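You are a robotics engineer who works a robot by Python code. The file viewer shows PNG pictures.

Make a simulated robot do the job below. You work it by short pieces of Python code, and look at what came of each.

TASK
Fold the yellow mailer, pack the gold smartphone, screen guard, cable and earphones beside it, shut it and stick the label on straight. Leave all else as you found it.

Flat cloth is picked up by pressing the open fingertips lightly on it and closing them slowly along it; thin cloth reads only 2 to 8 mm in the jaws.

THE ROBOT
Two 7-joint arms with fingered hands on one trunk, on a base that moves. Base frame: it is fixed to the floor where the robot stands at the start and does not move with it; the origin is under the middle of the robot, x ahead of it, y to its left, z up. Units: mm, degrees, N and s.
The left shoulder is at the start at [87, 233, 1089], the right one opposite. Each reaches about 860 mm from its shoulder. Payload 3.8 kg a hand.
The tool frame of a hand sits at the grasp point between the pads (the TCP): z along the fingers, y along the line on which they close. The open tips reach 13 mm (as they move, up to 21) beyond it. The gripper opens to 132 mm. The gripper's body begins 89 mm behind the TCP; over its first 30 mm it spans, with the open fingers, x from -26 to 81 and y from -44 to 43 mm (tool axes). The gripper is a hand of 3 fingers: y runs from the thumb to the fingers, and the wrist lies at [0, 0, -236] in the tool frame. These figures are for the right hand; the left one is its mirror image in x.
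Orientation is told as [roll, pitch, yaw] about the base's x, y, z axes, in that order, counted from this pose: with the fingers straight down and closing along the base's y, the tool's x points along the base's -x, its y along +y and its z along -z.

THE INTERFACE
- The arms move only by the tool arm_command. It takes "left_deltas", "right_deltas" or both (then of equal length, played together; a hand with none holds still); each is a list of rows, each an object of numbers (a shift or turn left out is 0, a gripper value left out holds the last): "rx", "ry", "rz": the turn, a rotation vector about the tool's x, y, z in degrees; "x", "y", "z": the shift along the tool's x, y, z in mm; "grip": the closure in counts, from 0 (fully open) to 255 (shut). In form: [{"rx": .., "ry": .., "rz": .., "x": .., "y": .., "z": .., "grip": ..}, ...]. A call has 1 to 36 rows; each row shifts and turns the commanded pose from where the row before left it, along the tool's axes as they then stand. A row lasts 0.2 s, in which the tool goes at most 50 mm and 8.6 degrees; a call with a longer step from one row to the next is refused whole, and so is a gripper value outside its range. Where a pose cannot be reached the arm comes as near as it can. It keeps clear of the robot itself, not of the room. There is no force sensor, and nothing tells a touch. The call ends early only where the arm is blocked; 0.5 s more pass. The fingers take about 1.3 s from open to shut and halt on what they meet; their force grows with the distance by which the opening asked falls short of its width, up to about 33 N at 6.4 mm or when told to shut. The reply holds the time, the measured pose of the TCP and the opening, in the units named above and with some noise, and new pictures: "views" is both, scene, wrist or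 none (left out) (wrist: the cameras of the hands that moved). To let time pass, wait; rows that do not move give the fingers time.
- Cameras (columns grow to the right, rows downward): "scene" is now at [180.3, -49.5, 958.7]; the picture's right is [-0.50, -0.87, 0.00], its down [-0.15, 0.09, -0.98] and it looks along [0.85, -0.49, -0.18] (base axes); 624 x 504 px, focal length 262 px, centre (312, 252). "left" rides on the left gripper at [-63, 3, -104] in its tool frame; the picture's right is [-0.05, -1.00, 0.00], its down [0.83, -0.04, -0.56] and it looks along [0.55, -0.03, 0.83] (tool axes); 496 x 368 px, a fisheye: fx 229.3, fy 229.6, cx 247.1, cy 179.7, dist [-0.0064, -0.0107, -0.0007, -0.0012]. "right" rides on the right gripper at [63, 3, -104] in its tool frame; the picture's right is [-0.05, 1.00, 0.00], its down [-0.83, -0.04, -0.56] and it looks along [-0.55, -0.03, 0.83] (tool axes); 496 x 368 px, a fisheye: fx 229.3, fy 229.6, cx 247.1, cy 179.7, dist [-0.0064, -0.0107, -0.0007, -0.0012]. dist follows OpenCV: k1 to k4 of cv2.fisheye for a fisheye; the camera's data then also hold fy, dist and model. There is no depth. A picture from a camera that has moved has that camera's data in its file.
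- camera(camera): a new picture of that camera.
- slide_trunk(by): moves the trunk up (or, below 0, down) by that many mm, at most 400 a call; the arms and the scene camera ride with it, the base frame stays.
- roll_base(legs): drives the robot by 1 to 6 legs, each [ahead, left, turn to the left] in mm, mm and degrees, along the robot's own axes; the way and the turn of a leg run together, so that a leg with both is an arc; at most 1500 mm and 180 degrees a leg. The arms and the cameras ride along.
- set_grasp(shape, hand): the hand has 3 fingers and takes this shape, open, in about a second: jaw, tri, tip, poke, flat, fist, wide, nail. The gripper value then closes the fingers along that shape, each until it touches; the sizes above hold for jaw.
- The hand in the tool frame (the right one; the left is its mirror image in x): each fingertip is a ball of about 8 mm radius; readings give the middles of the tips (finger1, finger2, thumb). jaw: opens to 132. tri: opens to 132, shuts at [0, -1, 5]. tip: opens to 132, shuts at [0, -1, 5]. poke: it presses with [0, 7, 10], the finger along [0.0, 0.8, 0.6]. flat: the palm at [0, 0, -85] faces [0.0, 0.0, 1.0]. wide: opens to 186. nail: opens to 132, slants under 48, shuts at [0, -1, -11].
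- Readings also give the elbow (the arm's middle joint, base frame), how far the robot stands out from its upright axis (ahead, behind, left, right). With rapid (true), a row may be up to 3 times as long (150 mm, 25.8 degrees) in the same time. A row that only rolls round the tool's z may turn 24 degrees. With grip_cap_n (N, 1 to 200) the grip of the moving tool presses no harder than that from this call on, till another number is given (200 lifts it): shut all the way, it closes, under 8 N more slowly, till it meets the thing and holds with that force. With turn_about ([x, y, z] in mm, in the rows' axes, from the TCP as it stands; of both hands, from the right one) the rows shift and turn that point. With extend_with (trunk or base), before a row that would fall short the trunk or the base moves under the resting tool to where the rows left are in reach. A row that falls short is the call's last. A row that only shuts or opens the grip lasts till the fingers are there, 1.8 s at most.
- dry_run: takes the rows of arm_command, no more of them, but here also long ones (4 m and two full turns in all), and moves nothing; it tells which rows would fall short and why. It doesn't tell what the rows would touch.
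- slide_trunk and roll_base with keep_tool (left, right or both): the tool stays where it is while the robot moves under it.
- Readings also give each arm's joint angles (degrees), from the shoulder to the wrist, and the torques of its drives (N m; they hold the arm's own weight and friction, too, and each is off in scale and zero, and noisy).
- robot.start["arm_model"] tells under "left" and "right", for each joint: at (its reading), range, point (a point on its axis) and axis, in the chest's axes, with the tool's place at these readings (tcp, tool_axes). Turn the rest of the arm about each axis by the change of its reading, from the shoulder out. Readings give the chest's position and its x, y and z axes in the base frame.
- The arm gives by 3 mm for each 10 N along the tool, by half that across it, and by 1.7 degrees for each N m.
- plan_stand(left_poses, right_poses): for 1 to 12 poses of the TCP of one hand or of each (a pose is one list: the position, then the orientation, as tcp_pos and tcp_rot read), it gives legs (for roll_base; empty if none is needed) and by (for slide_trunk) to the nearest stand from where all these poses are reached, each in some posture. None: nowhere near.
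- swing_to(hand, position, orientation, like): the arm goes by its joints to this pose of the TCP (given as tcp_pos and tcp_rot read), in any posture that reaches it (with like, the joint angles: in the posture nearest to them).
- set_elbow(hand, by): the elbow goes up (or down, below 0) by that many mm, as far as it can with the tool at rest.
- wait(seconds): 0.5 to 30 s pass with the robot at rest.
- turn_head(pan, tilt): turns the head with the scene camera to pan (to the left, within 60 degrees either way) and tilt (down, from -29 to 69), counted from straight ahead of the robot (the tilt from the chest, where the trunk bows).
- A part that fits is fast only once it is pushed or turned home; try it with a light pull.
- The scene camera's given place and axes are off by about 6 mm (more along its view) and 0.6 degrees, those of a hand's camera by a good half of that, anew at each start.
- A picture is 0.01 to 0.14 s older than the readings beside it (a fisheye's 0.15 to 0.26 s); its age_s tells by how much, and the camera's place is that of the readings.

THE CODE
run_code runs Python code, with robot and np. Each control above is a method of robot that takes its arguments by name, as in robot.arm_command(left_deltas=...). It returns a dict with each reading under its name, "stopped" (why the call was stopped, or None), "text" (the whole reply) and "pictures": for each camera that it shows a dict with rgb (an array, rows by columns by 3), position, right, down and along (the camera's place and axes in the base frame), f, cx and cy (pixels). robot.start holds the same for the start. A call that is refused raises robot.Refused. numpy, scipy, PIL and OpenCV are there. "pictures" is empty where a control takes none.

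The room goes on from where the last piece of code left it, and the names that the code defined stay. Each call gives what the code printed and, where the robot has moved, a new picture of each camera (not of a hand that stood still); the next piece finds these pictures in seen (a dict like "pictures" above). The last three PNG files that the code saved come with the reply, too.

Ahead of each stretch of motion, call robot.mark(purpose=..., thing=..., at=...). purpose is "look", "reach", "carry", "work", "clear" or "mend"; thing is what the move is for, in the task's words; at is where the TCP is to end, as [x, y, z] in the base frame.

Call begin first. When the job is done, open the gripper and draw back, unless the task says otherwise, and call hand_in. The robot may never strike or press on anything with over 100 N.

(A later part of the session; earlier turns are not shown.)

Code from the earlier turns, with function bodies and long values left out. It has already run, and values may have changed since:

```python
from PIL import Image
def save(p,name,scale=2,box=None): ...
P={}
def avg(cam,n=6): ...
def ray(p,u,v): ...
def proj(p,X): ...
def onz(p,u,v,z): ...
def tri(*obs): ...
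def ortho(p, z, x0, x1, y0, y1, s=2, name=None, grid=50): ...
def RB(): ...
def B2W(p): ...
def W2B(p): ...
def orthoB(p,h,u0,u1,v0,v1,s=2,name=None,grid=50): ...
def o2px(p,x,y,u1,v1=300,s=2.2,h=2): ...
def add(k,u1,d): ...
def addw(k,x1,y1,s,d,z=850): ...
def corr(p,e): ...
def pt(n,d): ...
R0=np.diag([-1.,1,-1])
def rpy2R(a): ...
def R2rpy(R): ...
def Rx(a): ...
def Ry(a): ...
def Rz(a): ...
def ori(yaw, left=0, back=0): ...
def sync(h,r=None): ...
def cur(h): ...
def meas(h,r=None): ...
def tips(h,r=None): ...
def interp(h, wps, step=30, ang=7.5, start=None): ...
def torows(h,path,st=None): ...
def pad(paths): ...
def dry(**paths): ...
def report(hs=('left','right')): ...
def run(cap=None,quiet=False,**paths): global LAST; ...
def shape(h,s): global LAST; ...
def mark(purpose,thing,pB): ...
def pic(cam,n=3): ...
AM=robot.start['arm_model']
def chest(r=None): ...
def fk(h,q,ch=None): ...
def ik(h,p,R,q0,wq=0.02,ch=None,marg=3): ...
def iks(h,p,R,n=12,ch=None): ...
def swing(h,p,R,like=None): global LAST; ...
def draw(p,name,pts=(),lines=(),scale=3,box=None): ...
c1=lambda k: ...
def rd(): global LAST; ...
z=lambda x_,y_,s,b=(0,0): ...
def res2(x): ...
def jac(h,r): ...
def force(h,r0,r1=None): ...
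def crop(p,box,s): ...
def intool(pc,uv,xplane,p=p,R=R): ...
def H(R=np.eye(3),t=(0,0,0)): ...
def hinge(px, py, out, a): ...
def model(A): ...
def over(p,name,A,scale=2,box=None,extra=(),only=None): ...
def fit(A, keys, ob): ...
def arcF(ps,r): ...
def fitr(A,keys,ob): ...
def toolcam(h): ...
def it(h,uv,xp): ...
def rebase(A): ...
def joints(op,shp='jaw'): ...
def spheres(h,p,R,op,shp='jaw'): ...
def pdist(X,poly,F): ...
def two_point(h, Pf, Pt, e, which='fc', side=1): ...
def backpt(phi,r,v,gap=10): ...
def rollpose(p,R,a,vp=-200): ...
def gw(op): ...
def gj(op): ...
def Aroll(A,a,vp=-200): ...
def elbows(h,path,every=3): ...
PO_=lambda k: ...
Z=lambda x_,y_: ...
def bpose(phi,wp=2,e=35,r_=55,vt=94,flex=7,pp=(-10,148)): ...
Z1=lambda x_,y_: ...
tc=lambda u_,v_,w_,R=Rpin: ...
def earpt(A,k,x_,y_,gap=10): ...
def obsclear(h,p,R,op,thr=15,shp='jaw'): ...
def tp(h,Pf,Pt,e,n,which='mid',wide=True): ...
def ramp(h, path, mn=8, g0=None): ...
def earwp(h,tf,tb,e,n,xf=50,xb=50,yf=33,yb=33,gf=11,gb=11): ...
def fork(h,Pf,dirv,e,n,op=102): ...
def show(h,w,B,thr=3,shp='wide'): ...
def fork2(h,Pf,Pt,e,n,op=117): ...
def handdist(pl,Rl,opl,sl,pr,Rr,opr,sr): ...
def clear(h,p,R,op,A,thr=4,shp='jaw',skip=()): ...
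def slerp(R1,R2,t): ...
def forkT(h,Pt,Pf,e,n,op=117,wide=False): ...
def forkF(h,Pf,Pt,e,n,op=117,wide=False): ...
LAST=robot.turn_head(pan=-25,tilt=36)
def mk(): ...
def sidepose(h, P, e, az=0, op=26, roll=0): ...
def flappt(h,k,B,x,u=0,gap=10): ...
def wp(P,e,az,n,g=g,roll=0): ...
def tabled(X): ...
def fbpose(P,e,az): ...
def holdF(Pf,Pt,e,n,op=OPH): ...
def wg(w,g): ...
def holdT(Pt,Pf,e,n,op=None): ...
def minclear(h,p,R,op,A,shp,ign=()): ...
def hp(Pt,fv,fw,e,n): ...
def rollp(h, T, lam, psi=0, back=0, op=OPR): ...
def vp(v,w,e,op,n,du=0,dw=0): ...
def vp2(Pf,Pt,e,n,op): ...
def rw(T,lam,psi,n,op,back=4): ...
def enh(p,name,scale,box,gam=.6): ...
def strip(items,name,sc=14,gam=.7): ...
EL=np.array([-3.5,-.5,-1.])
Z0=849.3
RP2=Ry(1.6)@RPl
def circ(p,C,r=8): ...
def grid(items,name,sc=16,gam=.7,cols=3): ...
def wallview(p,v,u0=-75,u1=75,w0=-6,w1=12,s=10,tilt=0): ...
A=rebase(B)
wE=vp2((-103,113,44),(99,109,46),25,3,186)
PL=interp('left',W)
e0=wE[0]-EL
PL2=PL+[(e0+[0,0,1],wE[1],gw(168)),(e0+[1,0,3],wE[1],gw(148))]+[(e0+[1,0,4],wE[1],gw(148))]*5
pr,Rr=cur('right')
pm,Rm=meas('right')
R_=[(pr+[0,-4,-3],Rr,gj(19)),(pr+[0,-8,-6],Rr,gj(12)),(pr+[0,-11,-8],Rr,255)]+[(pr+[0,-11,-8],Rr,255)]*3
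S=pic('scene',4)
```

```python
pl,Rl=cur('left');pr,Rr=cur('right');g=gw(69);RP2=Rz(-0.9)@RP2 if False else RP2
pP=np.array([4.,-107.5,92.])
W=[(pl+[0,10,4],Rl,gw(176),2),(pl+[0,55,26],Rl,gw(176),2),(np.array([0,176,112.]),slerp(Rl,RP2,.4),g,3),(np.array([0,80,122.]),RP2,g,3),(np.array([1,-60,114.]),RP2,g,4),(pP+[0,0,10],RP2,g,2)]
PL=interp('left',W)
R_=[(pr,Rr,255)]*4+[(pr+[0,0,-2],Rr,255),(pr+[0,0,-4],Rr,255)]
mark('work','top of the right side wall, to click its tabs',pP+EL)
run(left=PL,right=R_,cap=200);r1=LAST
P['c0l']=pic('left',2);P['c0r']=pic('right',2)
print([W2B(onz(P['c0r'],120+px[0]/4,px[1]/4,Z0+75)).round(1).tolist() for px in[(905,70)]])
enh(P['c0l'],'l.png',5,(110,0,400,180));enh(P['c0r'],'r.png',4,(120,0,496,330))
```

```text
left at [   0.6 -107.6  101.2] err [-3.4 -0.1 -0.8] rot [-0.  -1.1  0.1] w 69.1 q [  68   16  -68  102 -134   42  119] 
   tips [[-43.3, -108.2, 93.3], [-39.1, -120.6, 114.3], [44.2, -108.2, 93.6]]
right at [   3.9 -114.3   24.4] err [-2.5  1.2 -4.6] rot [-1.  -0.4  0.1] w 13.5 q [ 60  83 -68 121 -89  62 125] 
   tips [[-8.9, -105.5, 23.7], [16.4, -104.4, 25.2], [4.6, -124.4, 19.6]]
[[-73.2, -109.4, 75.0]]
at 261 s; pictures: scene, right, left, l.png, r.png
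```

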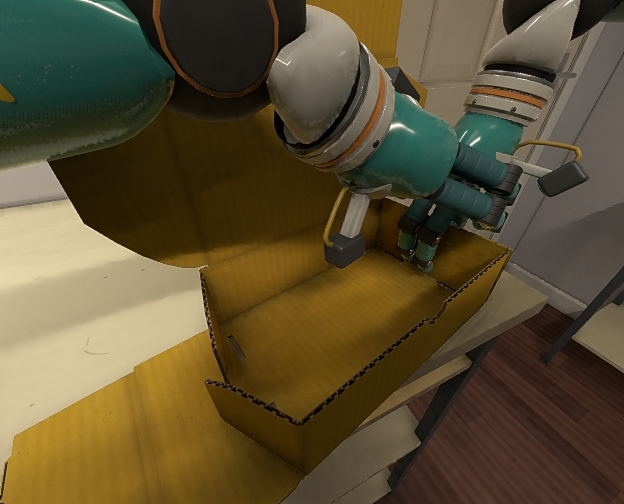

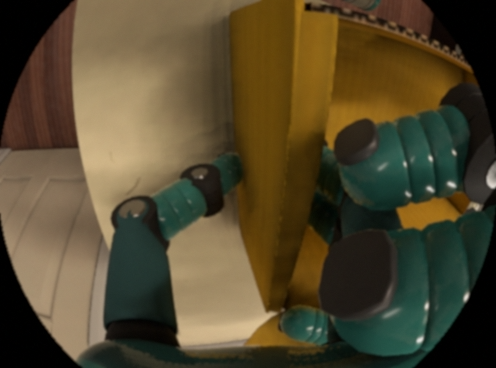

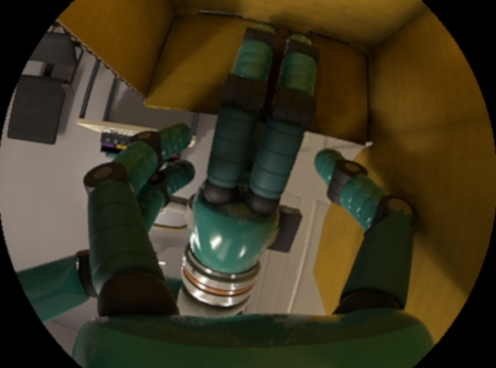

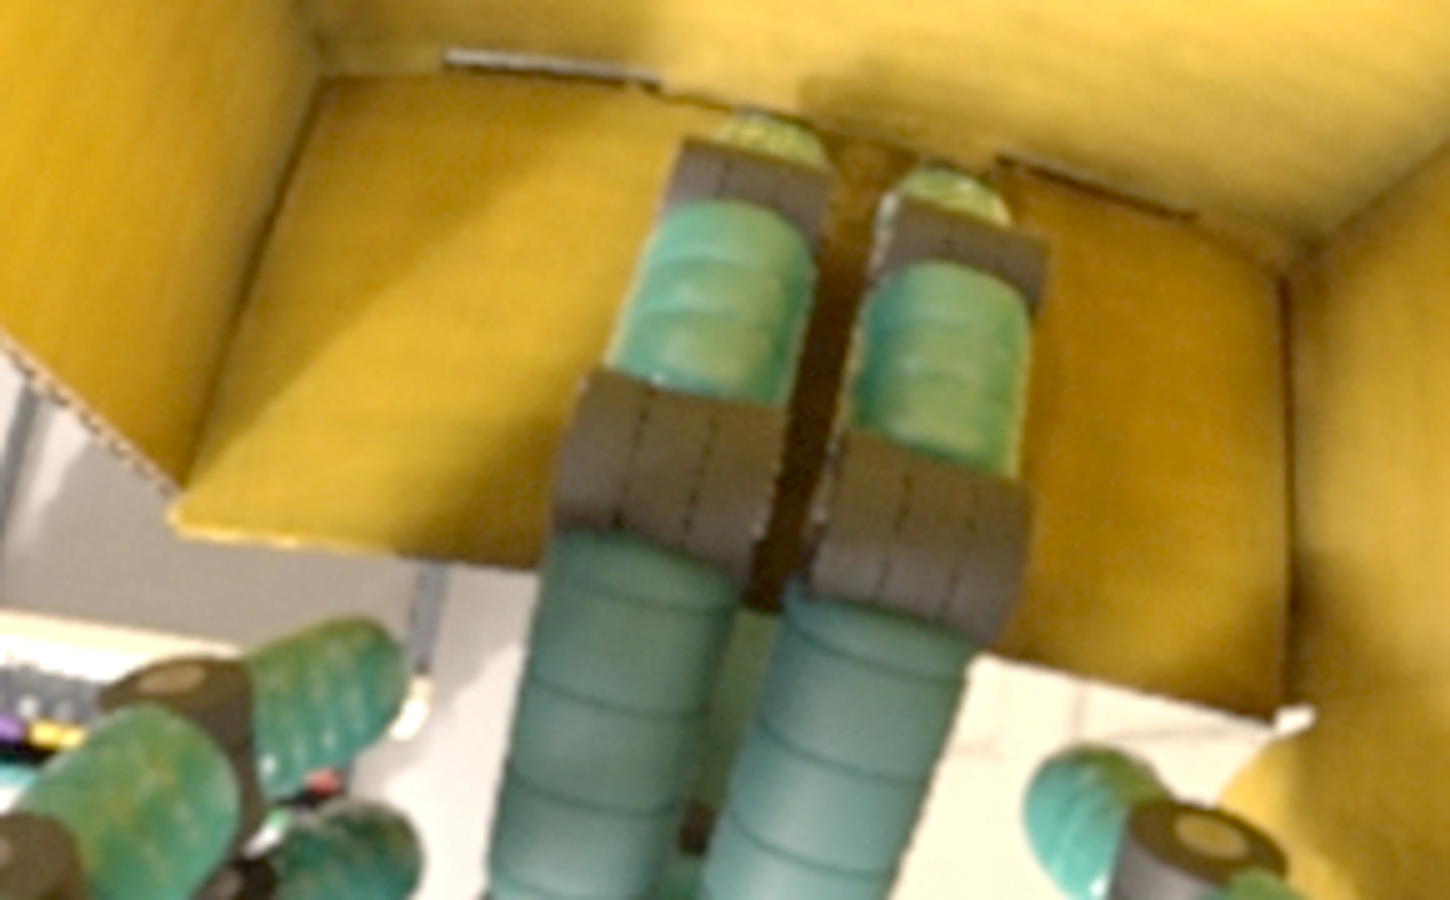

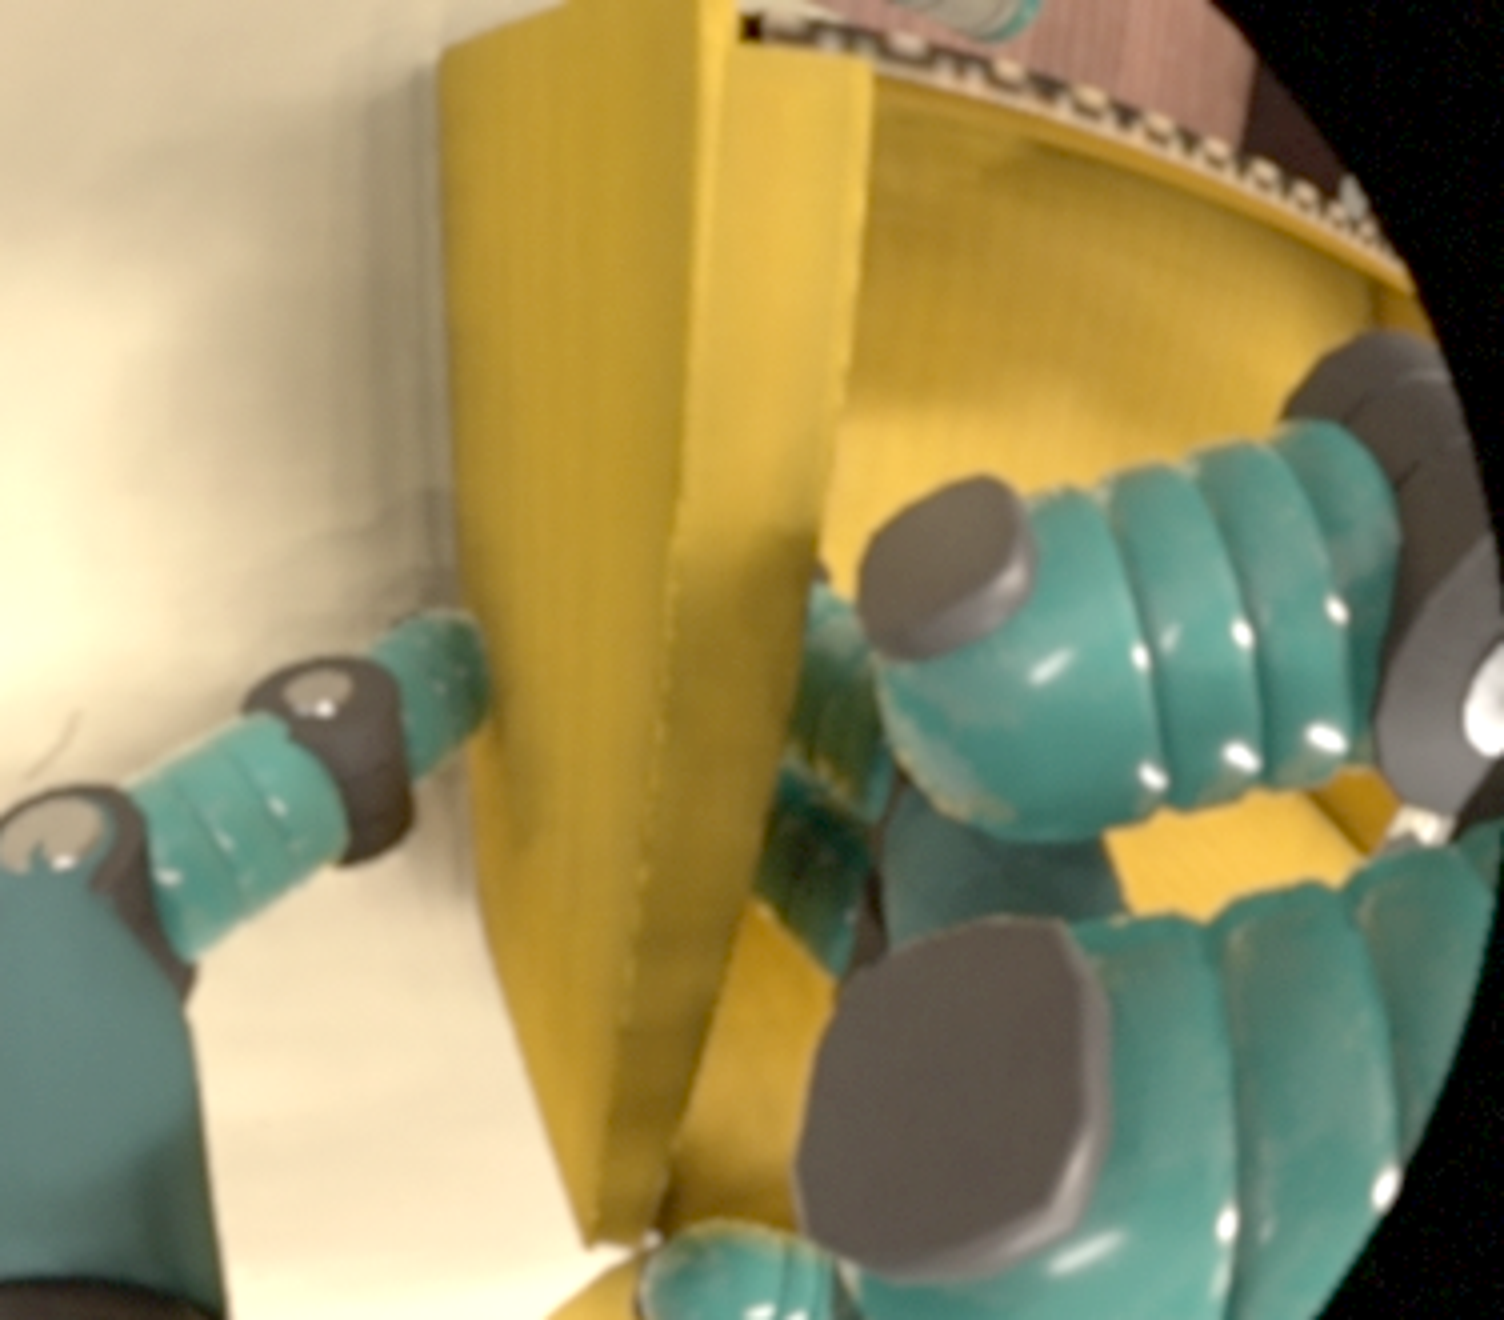

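```python
print([W2B(onz(P['c0r'],120+px[0]/4,px[1]/4,Z0+75.5)).round(1).tolist() for px in[(872,65),(838,420),(812,580),(745,905),(660,1200)]])
pl,Rl=cur('left');pr,Rr=cur('right');rr0=LAST
dv=-1.3
L_=[(pl+[0,dv,d],Rl,g) for d in(-6,-12,-18,-24,-30,-35,-35)]
R_=[(pr+[0,0,d],Rr,255) for d in(0,-1,-3,-6,-9,-11,-11)]
run(left=L_,right=R_,cap=200);print(force('left',r1).round(1),force('right',rr0).round(1),LAST['right_fingertips'])
P['c1l']=pic('left',6);P['c1r']=pic('right',2)
ims=[wallview(P[k],v) for k,v in(('b4l',-99),('c0l',-110),('c1l',-110))]
Image.fromarray(np.vstack([np.pad(i,((0,4),(0,0),(0,0))) for i in ims])).save('l.png')
enh(P['c1l'],'l2.png',5,(110,0,400,180))
grid([(P[k],(124,100,164,130)) for k in('a8l','b4l','c1l')],'l3.png',12)
```

```text
[[-73.0, -111.9, 75.5], [-53.4, -111.9, 75.5], [-43.4, -112.0, 75.5], [-14.6, -111.8, 75.5], [45.0, -111.6, 75.5]]
left at [  -0.8 -109.4   90.2] err [-4.8 -0.6 23.2] rot [-2.7 -2.2 -0.1] w 68.2 q [  66   16  -69  100 -137   38  118] 
   tips [[-43.3, -108.9, 82.3], [-40.8, -121.5, 103.2], [42.0, -110.6, 83.9]]
right at [   2.8 -114.4   20. ] err [-3.6  1.   2. ] rot [-1.2 -0.7  0. ] w 14.3 q [ 60  82 -68 120 -89  61 125] 
   tips [[-10.0, -105.7, 19.2], [15.2, -104.5, 20.9], [3.5, -124.3, 17.1]]
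[ 5.  -0.2 39.1] [-1.6 -4.9 18.4] [[12.5, 8.9, 2.0], [-12.8, 9.2, 2.4], [-0.2, -10.3, 0.5]]
at 262 s; pictures: scene, right, left, l.png, l2.png, l3.png
```

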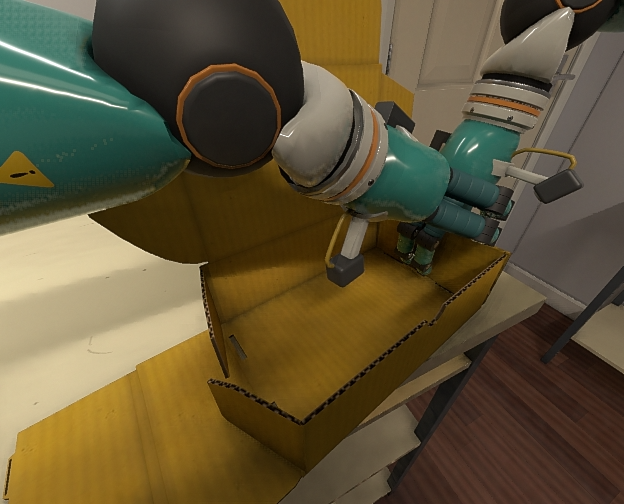

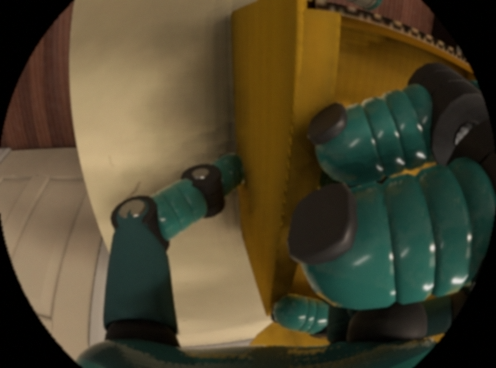

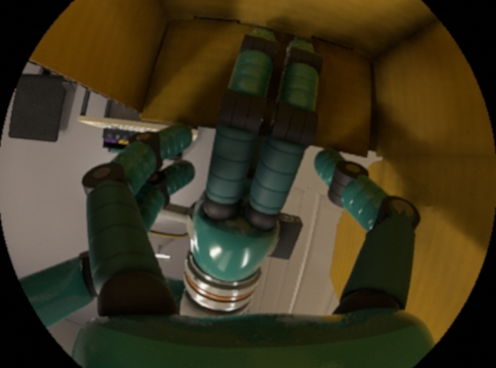

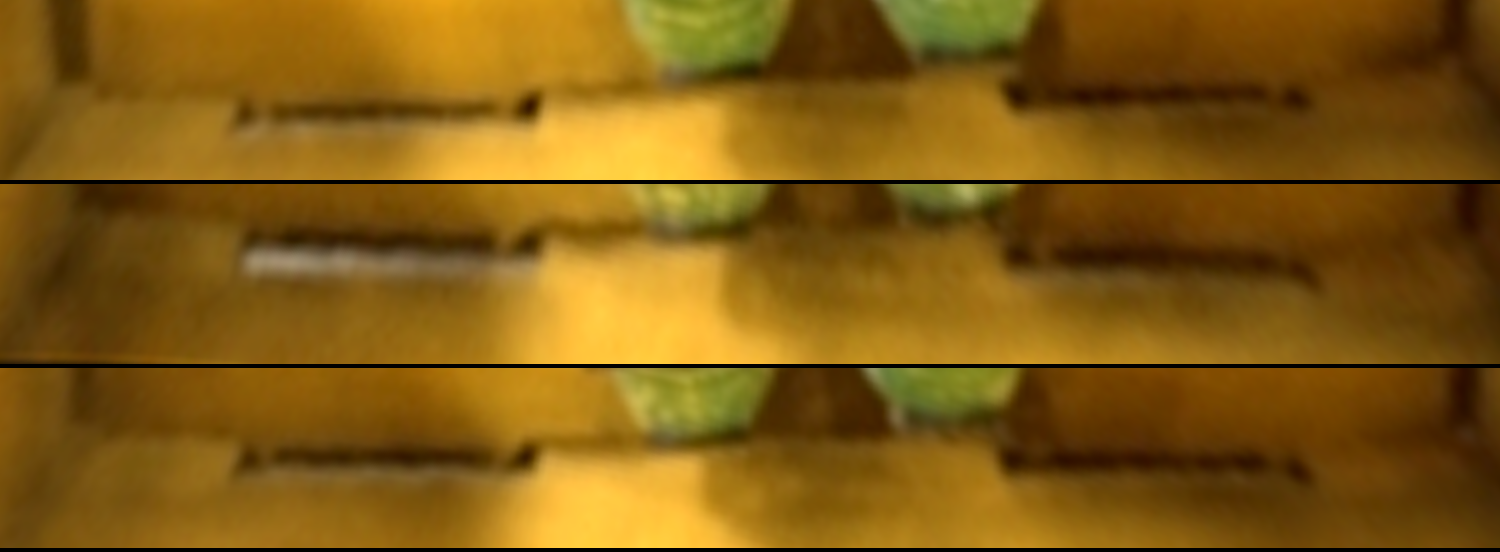

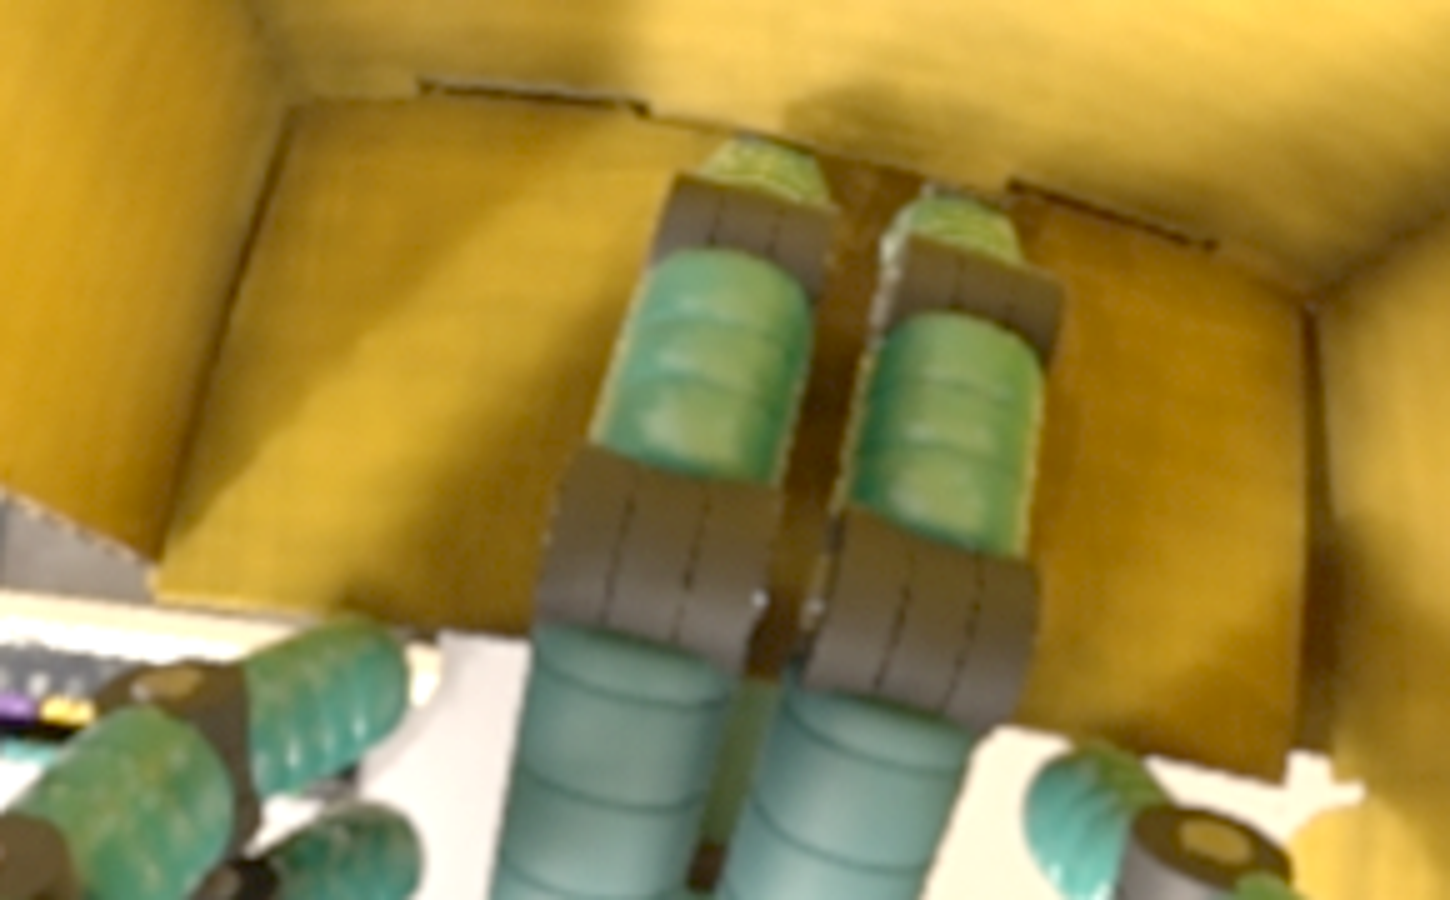

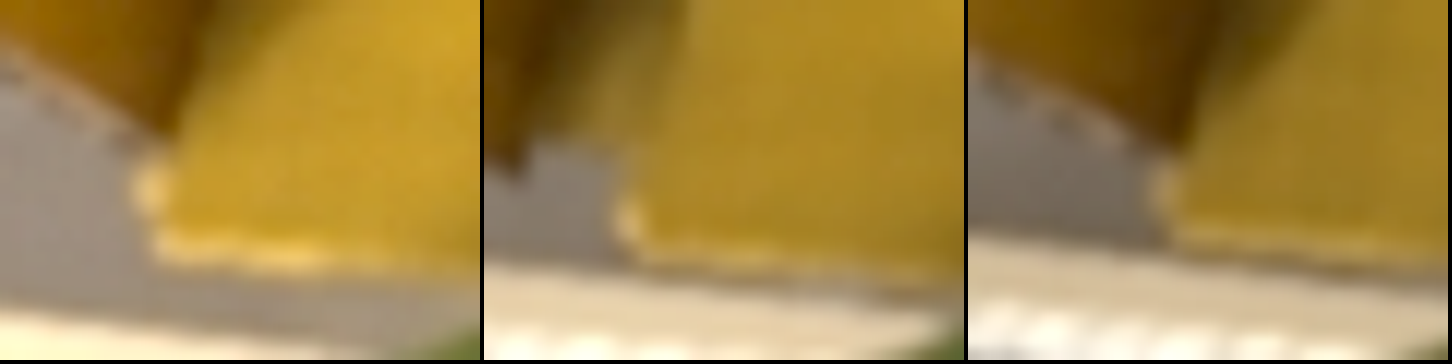

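```python
pr,Rr=cur('right')
run(right=[(pr+[0,0,3],Rr,gj(20)),(pr+[0,0,7],Rr,gj(24)),(pr+[0,0,8],Rr,gj(24)),(pr+[0,0,8],Rr,gj(24)),(pr+[0,0,8],Rr,gj(24))],cap=200);report(['left']);print(force('left',r1).round(1),force('right',rr0).round(1),LAST['right_fingertips'])
P['c2l']=pic('left',6);P['c2r']=pic('right',2)
ims=[wallview(P[k],v) for k,v in(('b1l',-94),('c1l',-110),('c2l',-110))]
Image.fromarray(np.vstack([np.pad(i,((0,4),(0,0),(0,0))) for i in ims])).save('l.png')
enh(P['c2l'],'l2.png',5,(110,0,400,180))
```

```text
right at [   4.5 -114.5   20.4] err [-1.8  0.9 -5.6] rot [-1.1 -0.5 -0.1] w 23.0 q [ 60  82 -68 120 -89  62 125] 
   tips [[-8.0, -100.2, 20.0], [16.0, -99.5, 21.2], [5.5, -128.8, 15.3]]
left at [  -0.6 -109.5   90.2] err [-4.6 -0.7 23.2] rot [-2.6 -2.2 -0.2] w 68.5 q [  66   16  -69  100 -137   39  118] 
   tips [[-42.9, -110.1, 81.9], [-40.6, -121.6, 103.1], [42.2, -110.6, 84.0]]
[ 2.7  3.8 36.7] [-0.5  2.1 -0.1] [[12.1, 14.3, 3.0], [-11.9, 14.2, 3.6], [-0.2, -15.1, 1.5]]
at 265 s; pictures: scene, right, l.png, l2.png
```

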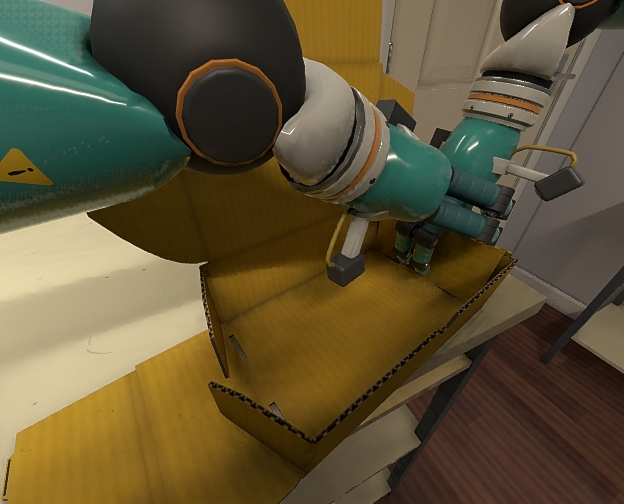

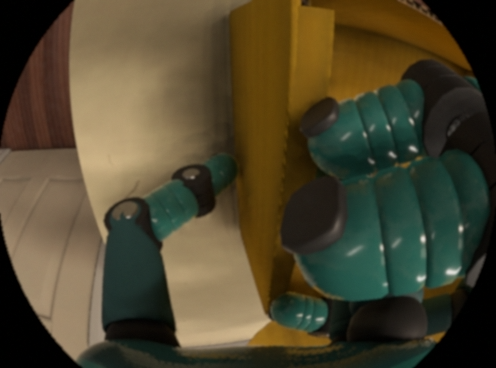

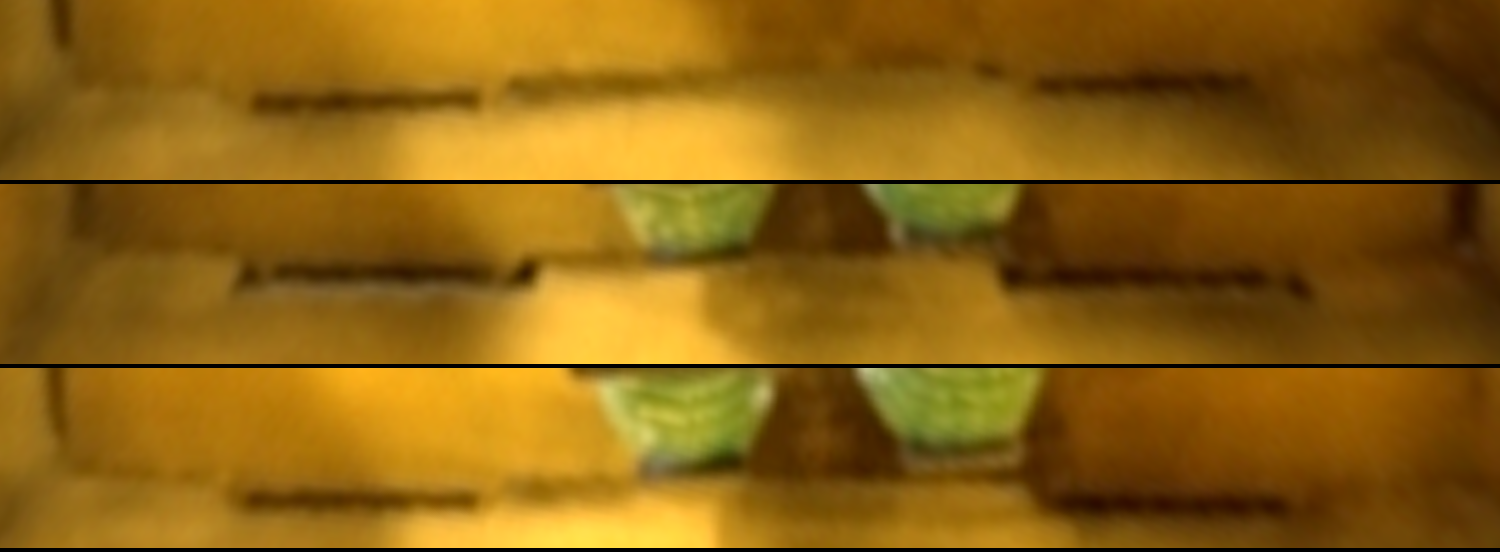

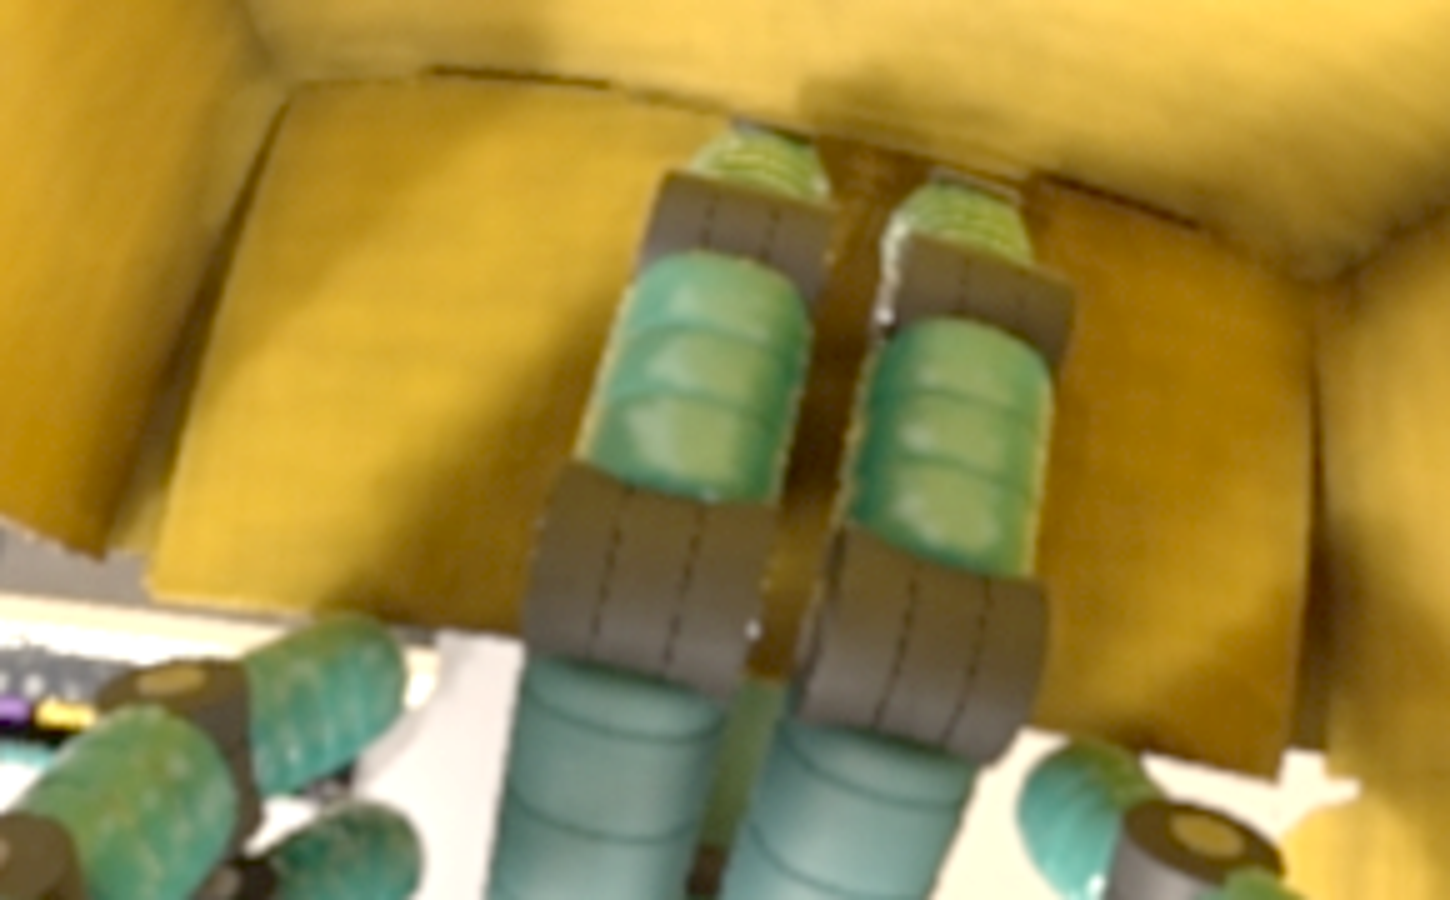

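```python
def ppose(h,T,lean,back,yaw=0):
    # T: midpoint of the tips; lean: wrist outward (+) or inward (-); back: wrist toward the robot
    s=1 if h=='left' else -1
    R=Rz(yaw)@Rx(-s*lean)@Ry(-back)@Rz(0 if h=='right' else 180)@R0
    return np.array(T,float)-R@[0,0,3.5],R
print(joints(10).round(1),joints(24).round(1))
A2=dict(A,f=91,b=91,sR=88,iR=93,oR=89.5,v=-1.5)
q=np.array(LAST['right_joint angles'])
sh=fk('right',q)[2][0];print('shoulder',sh.round())
for lean,back in[(15,14),(8,26),(0,38),(-10,50),(-5,50)]:
    p,R=ppose('right',(31,-115,30),lean,back)
    q,e=ik('right',p,R,q);c=fk('right',q)[2]
    print(lean,back,p.round(),q.round().astype(int),round(e,1),'wrist',c[5].round(),round(np.linalg.norm(c[5]-sh)),'elbow',c[3].round(),clear('right',p,R,8,A2,8,'jaw'))
print(np.array(AM['right']['range']))
for u_,b_,w_ in[(20,10,36),(26,14,36),(30,16,34)]:
    p,R=ppose('right',(u_,-114.5,w_),15,b_,3);print(u_,b_,handdist(*meas('left'),69,'wide',p,R,14,'jaw'))
```

```text
[[ 13.    4.2]
 [ 26.1 -13.9]
 [ 40.7 -44.7]
 [ 32.  -90. ]] [[ 20.    4.6]
 [ 33.3 -13.7]
 [ 45.8 -45.8]
 [ 32.  -90. ]]
shoulder [-333.   46.  333.]
15 14 [  30. -116.   33.] [ 58  85 -66 123 -96  53 132] 0.0 wrist [ -27. -175.  255.] 386 elbow [-261. -339.  345.] {'fctip:ebR': 6, 'fbtip:ebR': 4, 'fbL0:ebR': 6, 'thtip:ebR': 0, 'thL0:ebR': 5, 'fctip:oR': 7, 'fbtip:oR': 5, 'fbL0:oR': 7, 'thtip:oR': -1, 'thL0:oR': 4, 'fbL1:sR': 6, 'fctip:iR': -2, 'fcL0:iR': 0, 'fcL1:iR': 4, 'fbtip:iR': -4, 'fbL0:iR': -2, 'fbL1:iR': 2, 'thtip:iR': 8}
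8 26 [  29. -115.   33.] [  51   86  -63  134 -123   51  151] 0.0 wrist [ -74. -145.  243.] 334 elbow [-279. -342.  337.] {'fctip:ebR': 6, 'fbtip:ebR': 4, 'fbL0:ebR': 7, 'thtip:ebR': 1, 'thL0:ebR': 5, 'fctip:oR': 7, 'fbtip:oR': 6, 'thtip:oR': 0, 'thL0:oR': 4, 'fctip:iR': -2, 'fcL0:iR': 1, 'fcL1:iR': 7, 'fbtip:iR': -3, 'fbL0:iR': 0, 'fbL1:iR': 5}
0 38 [  29. -115.   33.] [  39   83  -58  141 -151   59  162] 0.0 wrist [-117. -115.  219.] 293 elbow [-293. -342.  302.] {'cam:f': 5, 'cam:efR': 7, 'fctip:ebR': 6, 'fbtip:ebR': 5, 'thtip:ebR': 1, 'thL0:ebR': 4, 'fctip:oR': 6, 'fbtip:oR': 6, 'thtip:oR': 0, 'thL0:oR': 3, 'cam:oR': 5, 'cam:sR': 6, 'fctip:iR': -2, 'fcL0:iR': 1, 'fbtip:iR': -3, 'fbL0:iR': 1, 'cam:iR': 7}
-10 50 [  28. -115.   32.] [  -5   26   -2  141 -161   75   94] 14.2 wrist [-151. -111.  185.] 283 elbow [-411. -153.   44.] {'palm:f': 4, 'cam:f': 6, 'fctip:ebR': 4, 'fbtip:ebR': 6, 'thtip:ebR': 1, 'thL0:ebR': 4, 'fctip:oR': 4, 'fbtip:oR': 8, 'thtip:oR': 0, 'thL0:oR': 3, 'palm:oR': 6, 'palm:sR': 2, 'fctip:iR': -4, 'fcL0:iR': 0, 'fbtip:iR': -1, 'fbL0:iR': 3, 'palm:iR': 3}
-5 50 [  28. -115.   32.] [  -6   24   -1  141 -161   75   95] 5.2 wrist [-151. -110.  184.] 283 elbow [-411. -140.   39.] {'palm:f': 7, 'cam:f': 6, 'palm:efR': 7, 'fctip:ebR': 5, 'fbtip:ebR': 6, 'thtip:ebR': 1, 'thL0:ebR': 4, 'fctip:oR': 5, 'fbtip:oR': 7, 'thtip:oR': 0, 'thL0:oR': 3, 'palm:oR': 5, 'palm:sR': 2, 'cam:sR': 8, 'fctip:iR': -3, 'fcL0:iR': 1, 'fbtip:iR': -2, 'fbL0:iR': 2, 'palm:iR': 3}
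[[ -66.  170.]
 [ -23.  147.]
 [-147.  147.]
 [   2.  144.]
 [-164.  164.]
 [-115.  115.]
 [-172.  172.]]
20 10 (8, 'thL0', 'fbL1')
26 14 (5, 'thL0', 'fbL1')
30 16 (3, 'thL0', 'fbL1')
at 265 s; pictures: none, as the robot has not moved
```

```python
def chshift(dx,dy,dth=0,dz=0):
    cp,cR=chest();x,y,hd=LAST['robot x, y, heading'];o=np.array([x,y,0.]);Rh=Rz(hd)
    return Rz(dth)@(cp-o)+o+Rh@[dx,dy,dz],Rz(dth)@cR
seq=[(15,4),(15,14),(8,26),(0,38),(-5,44),(-9,50)]
for dx,dy,dth in[(-80,0,0),(-120,0,0),(-160,0,0),(-100,-60,0),(-100,60,0),(-140,-100,0),(-100,0,15),(-100,0,-15)]:
    ch=chshift(dx,dy,dth);q=np.array(LAST['right_joint angles']);out=[]
    for lean,back in seq:
        p,R=ppose('right',(31,-115,30),lean,back);q,e=ik('right',p,R,q,ch=ch);out.append(round(e,1))
    ql,el=ik('left',wE[0],wE[1],[46,52,-70,127,-136,22,98],ch=ch)
    ql2,el2=ik('left',*meas('left'),LAST['left_joint angles'],ch=ch)
    print(dx,dy,dth,out,q.round().astype(int),fk('right',q,ch)[2][3].round(),'| left',ql.round().astype(int),round(el,1),round(el2,1))
```

```text
-80 0 0 [np.float64(0.0), np.float64(0.0), np.float64(0.0), np.float64(0.0), np.float64(0.0), np.float64(6.0)] [  16   53  -24  129 -161   68  126] [-395. -260.  135.] | left [  69   51  -89  111 -126    3  102] 0.0 0.0
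-120 0 0 [np.float64(0.0), np.float64(0.0), np.float64(0.0), np.float64(0.0), np.float64(0.0), np.float64(1.8)] [  25   57  -33  122 -161   64  133] [-394. -266.  165.] | left [ 47  42 -56 103 -91  30  52] 0.0 0.0
-160 0 0 [np.float64(0.0), np.float64(0.0), np.float64(0.0), np.float64(0.0), np.float64(0.0), np.float64(0.0)] [  48   67  -60  115 -161   55  152] [-375. -279.  250.] | left [ 46  36 -49  93 -86  38  43] 0.0 0.0
-100 -60 0 [np.float64(0.0), np.float64(0.0), np.float64(0.0), np.float64(0.0), np.float64(0.0), np.float64(11.4)] [  50   63  -63  126 -161   69  157] [-311. -339.  239.] | left [ 38  49 -48 109 -85  34  44] 0.0 0.0
-100 60 0 [np.float64(0.0), np.float64(0.0), np.float64(0.0), np.float64(0.0), np.float64(0.0), np.float64(0.0)] [  26   75  -42  124 -161   50  147] [-394. -254.  250.] | left [  69   41  -85  103 -120    8   96] 0.0 0.0
-140 -100 0 [np.float64(0.0), np.float64(0.0), np.float64(0.0), np.float64(0.0), np.float64(0.0), np.float64(5.9)] [  68   57  -81  118 -161   68  169] [-289. -340.  277.] | left [ 35  45 -37  99 -78  46  33] 0.0 0.0
-100 0 15 [np.float64(0.0), np.float64(0.0), np.float64(0.0), np.float64(0.0), np.float64(0.0), np.float64(7.7)] [  -7   40    4  135 -161   71  112] [-408. -216.   90.] | left [ 51  25 -56  93 -88  41  43] 0.0 0.0
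-100 0 -15 [np.float64(0.0), np.float64(0.0), np.float64(0.0), np.float64(0.0), np.float64(0.0), np.float64(0.0)] [  55   54  -65  114 -160   56  145] [-388. -270.  224.] | left [  45   64  -67  120 -130   10  101] 0.0 0.0
at 265 s; pictures: none, as the robot has not moved
```

```python
pl,Rl=cur('left');pr,Rr=cur('right')
mark('work','top of the right side wall, to click its tabs',meas('left')[0]+[0,0,-2])
run(right=[(pr+[0,-1,1],Rr,255)]*3,cap=12,quiet=True);print(LAST['right_fingertips'])
L_=[(pl+[0.5,0.5,d],Rl,g) for d in(-3,-6,-9,-12,-12)]
R_=[(pr+[0,-1,d],Rr,255) for d in(0,-2,-4,-5,-5)]
run(left=L_,right=R_,cap=12);print(force('left',r1).round(1),force('right',rr0).round(1),LAST['right_fingertips'],LAST['left_joint torques'])
P['c3l']=pic('left',6);P['c3r']=pic('right',2)
ims=[wallview(P[k],v) for k,v in(('b4l',-99),('c1l',-110),('c3l',-110))]
Image.fromarray(np.vstack([np.pad(i,((0,4),(0,0),(0,0))) for i in ims])).save('l.png')
enh(P['c3l'],'l2.png',5,(110,0,400,180))
grid([(P[k],(124,100,164,130)) for k in('b4l','c2l','c3l')]+[(P[k],(350,135,390,165)) for k in('b4l','c2l','c3l')],'l3.png',12)
```

```text
[[12.1, 13.5, 4.5], [-12.5, 14.5, 3.9], [0.3, -10.7, 4.5]]
STOPPED stopped in row 5 (left hand): the arm was blocked; the commanded pose is now the measured one
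left at [   1.7 -111.7   91.6] err [0. 0. 0.] rot [0. 0. 0.] w 75.2 q [  66   16  -69  101 -137   38  117] 
   tips [[-42.8, -114.2, 82.2], [-38.4, -123.4, 104.6], [49.8, -112.9, 84.4]]
right at [   9.7 -119.5   29.7] err [0. 0. 0.] rot [0. 0. 0.] w 9.6 q [ 60  84 -67 121 -89  61 125] 
   tips [[-2.9, -105.0, 27.1], [21.4, -105.6, 29.8], [10.2, -126.9, 25.4]]
[1.2 6.6 7.1] [-0.4 -1.5 -3.5] [[12.4, 14.1, 4.8], [-12.0, 13.0, 4.2], [0.1, -8.2, 2.5]] [11.84, 0.77, 3.65, 1.66, 0.15, 0.04, 0.05]
at 267 s; pictures: scene, right, left, l.png, l2.png, l3.png
```

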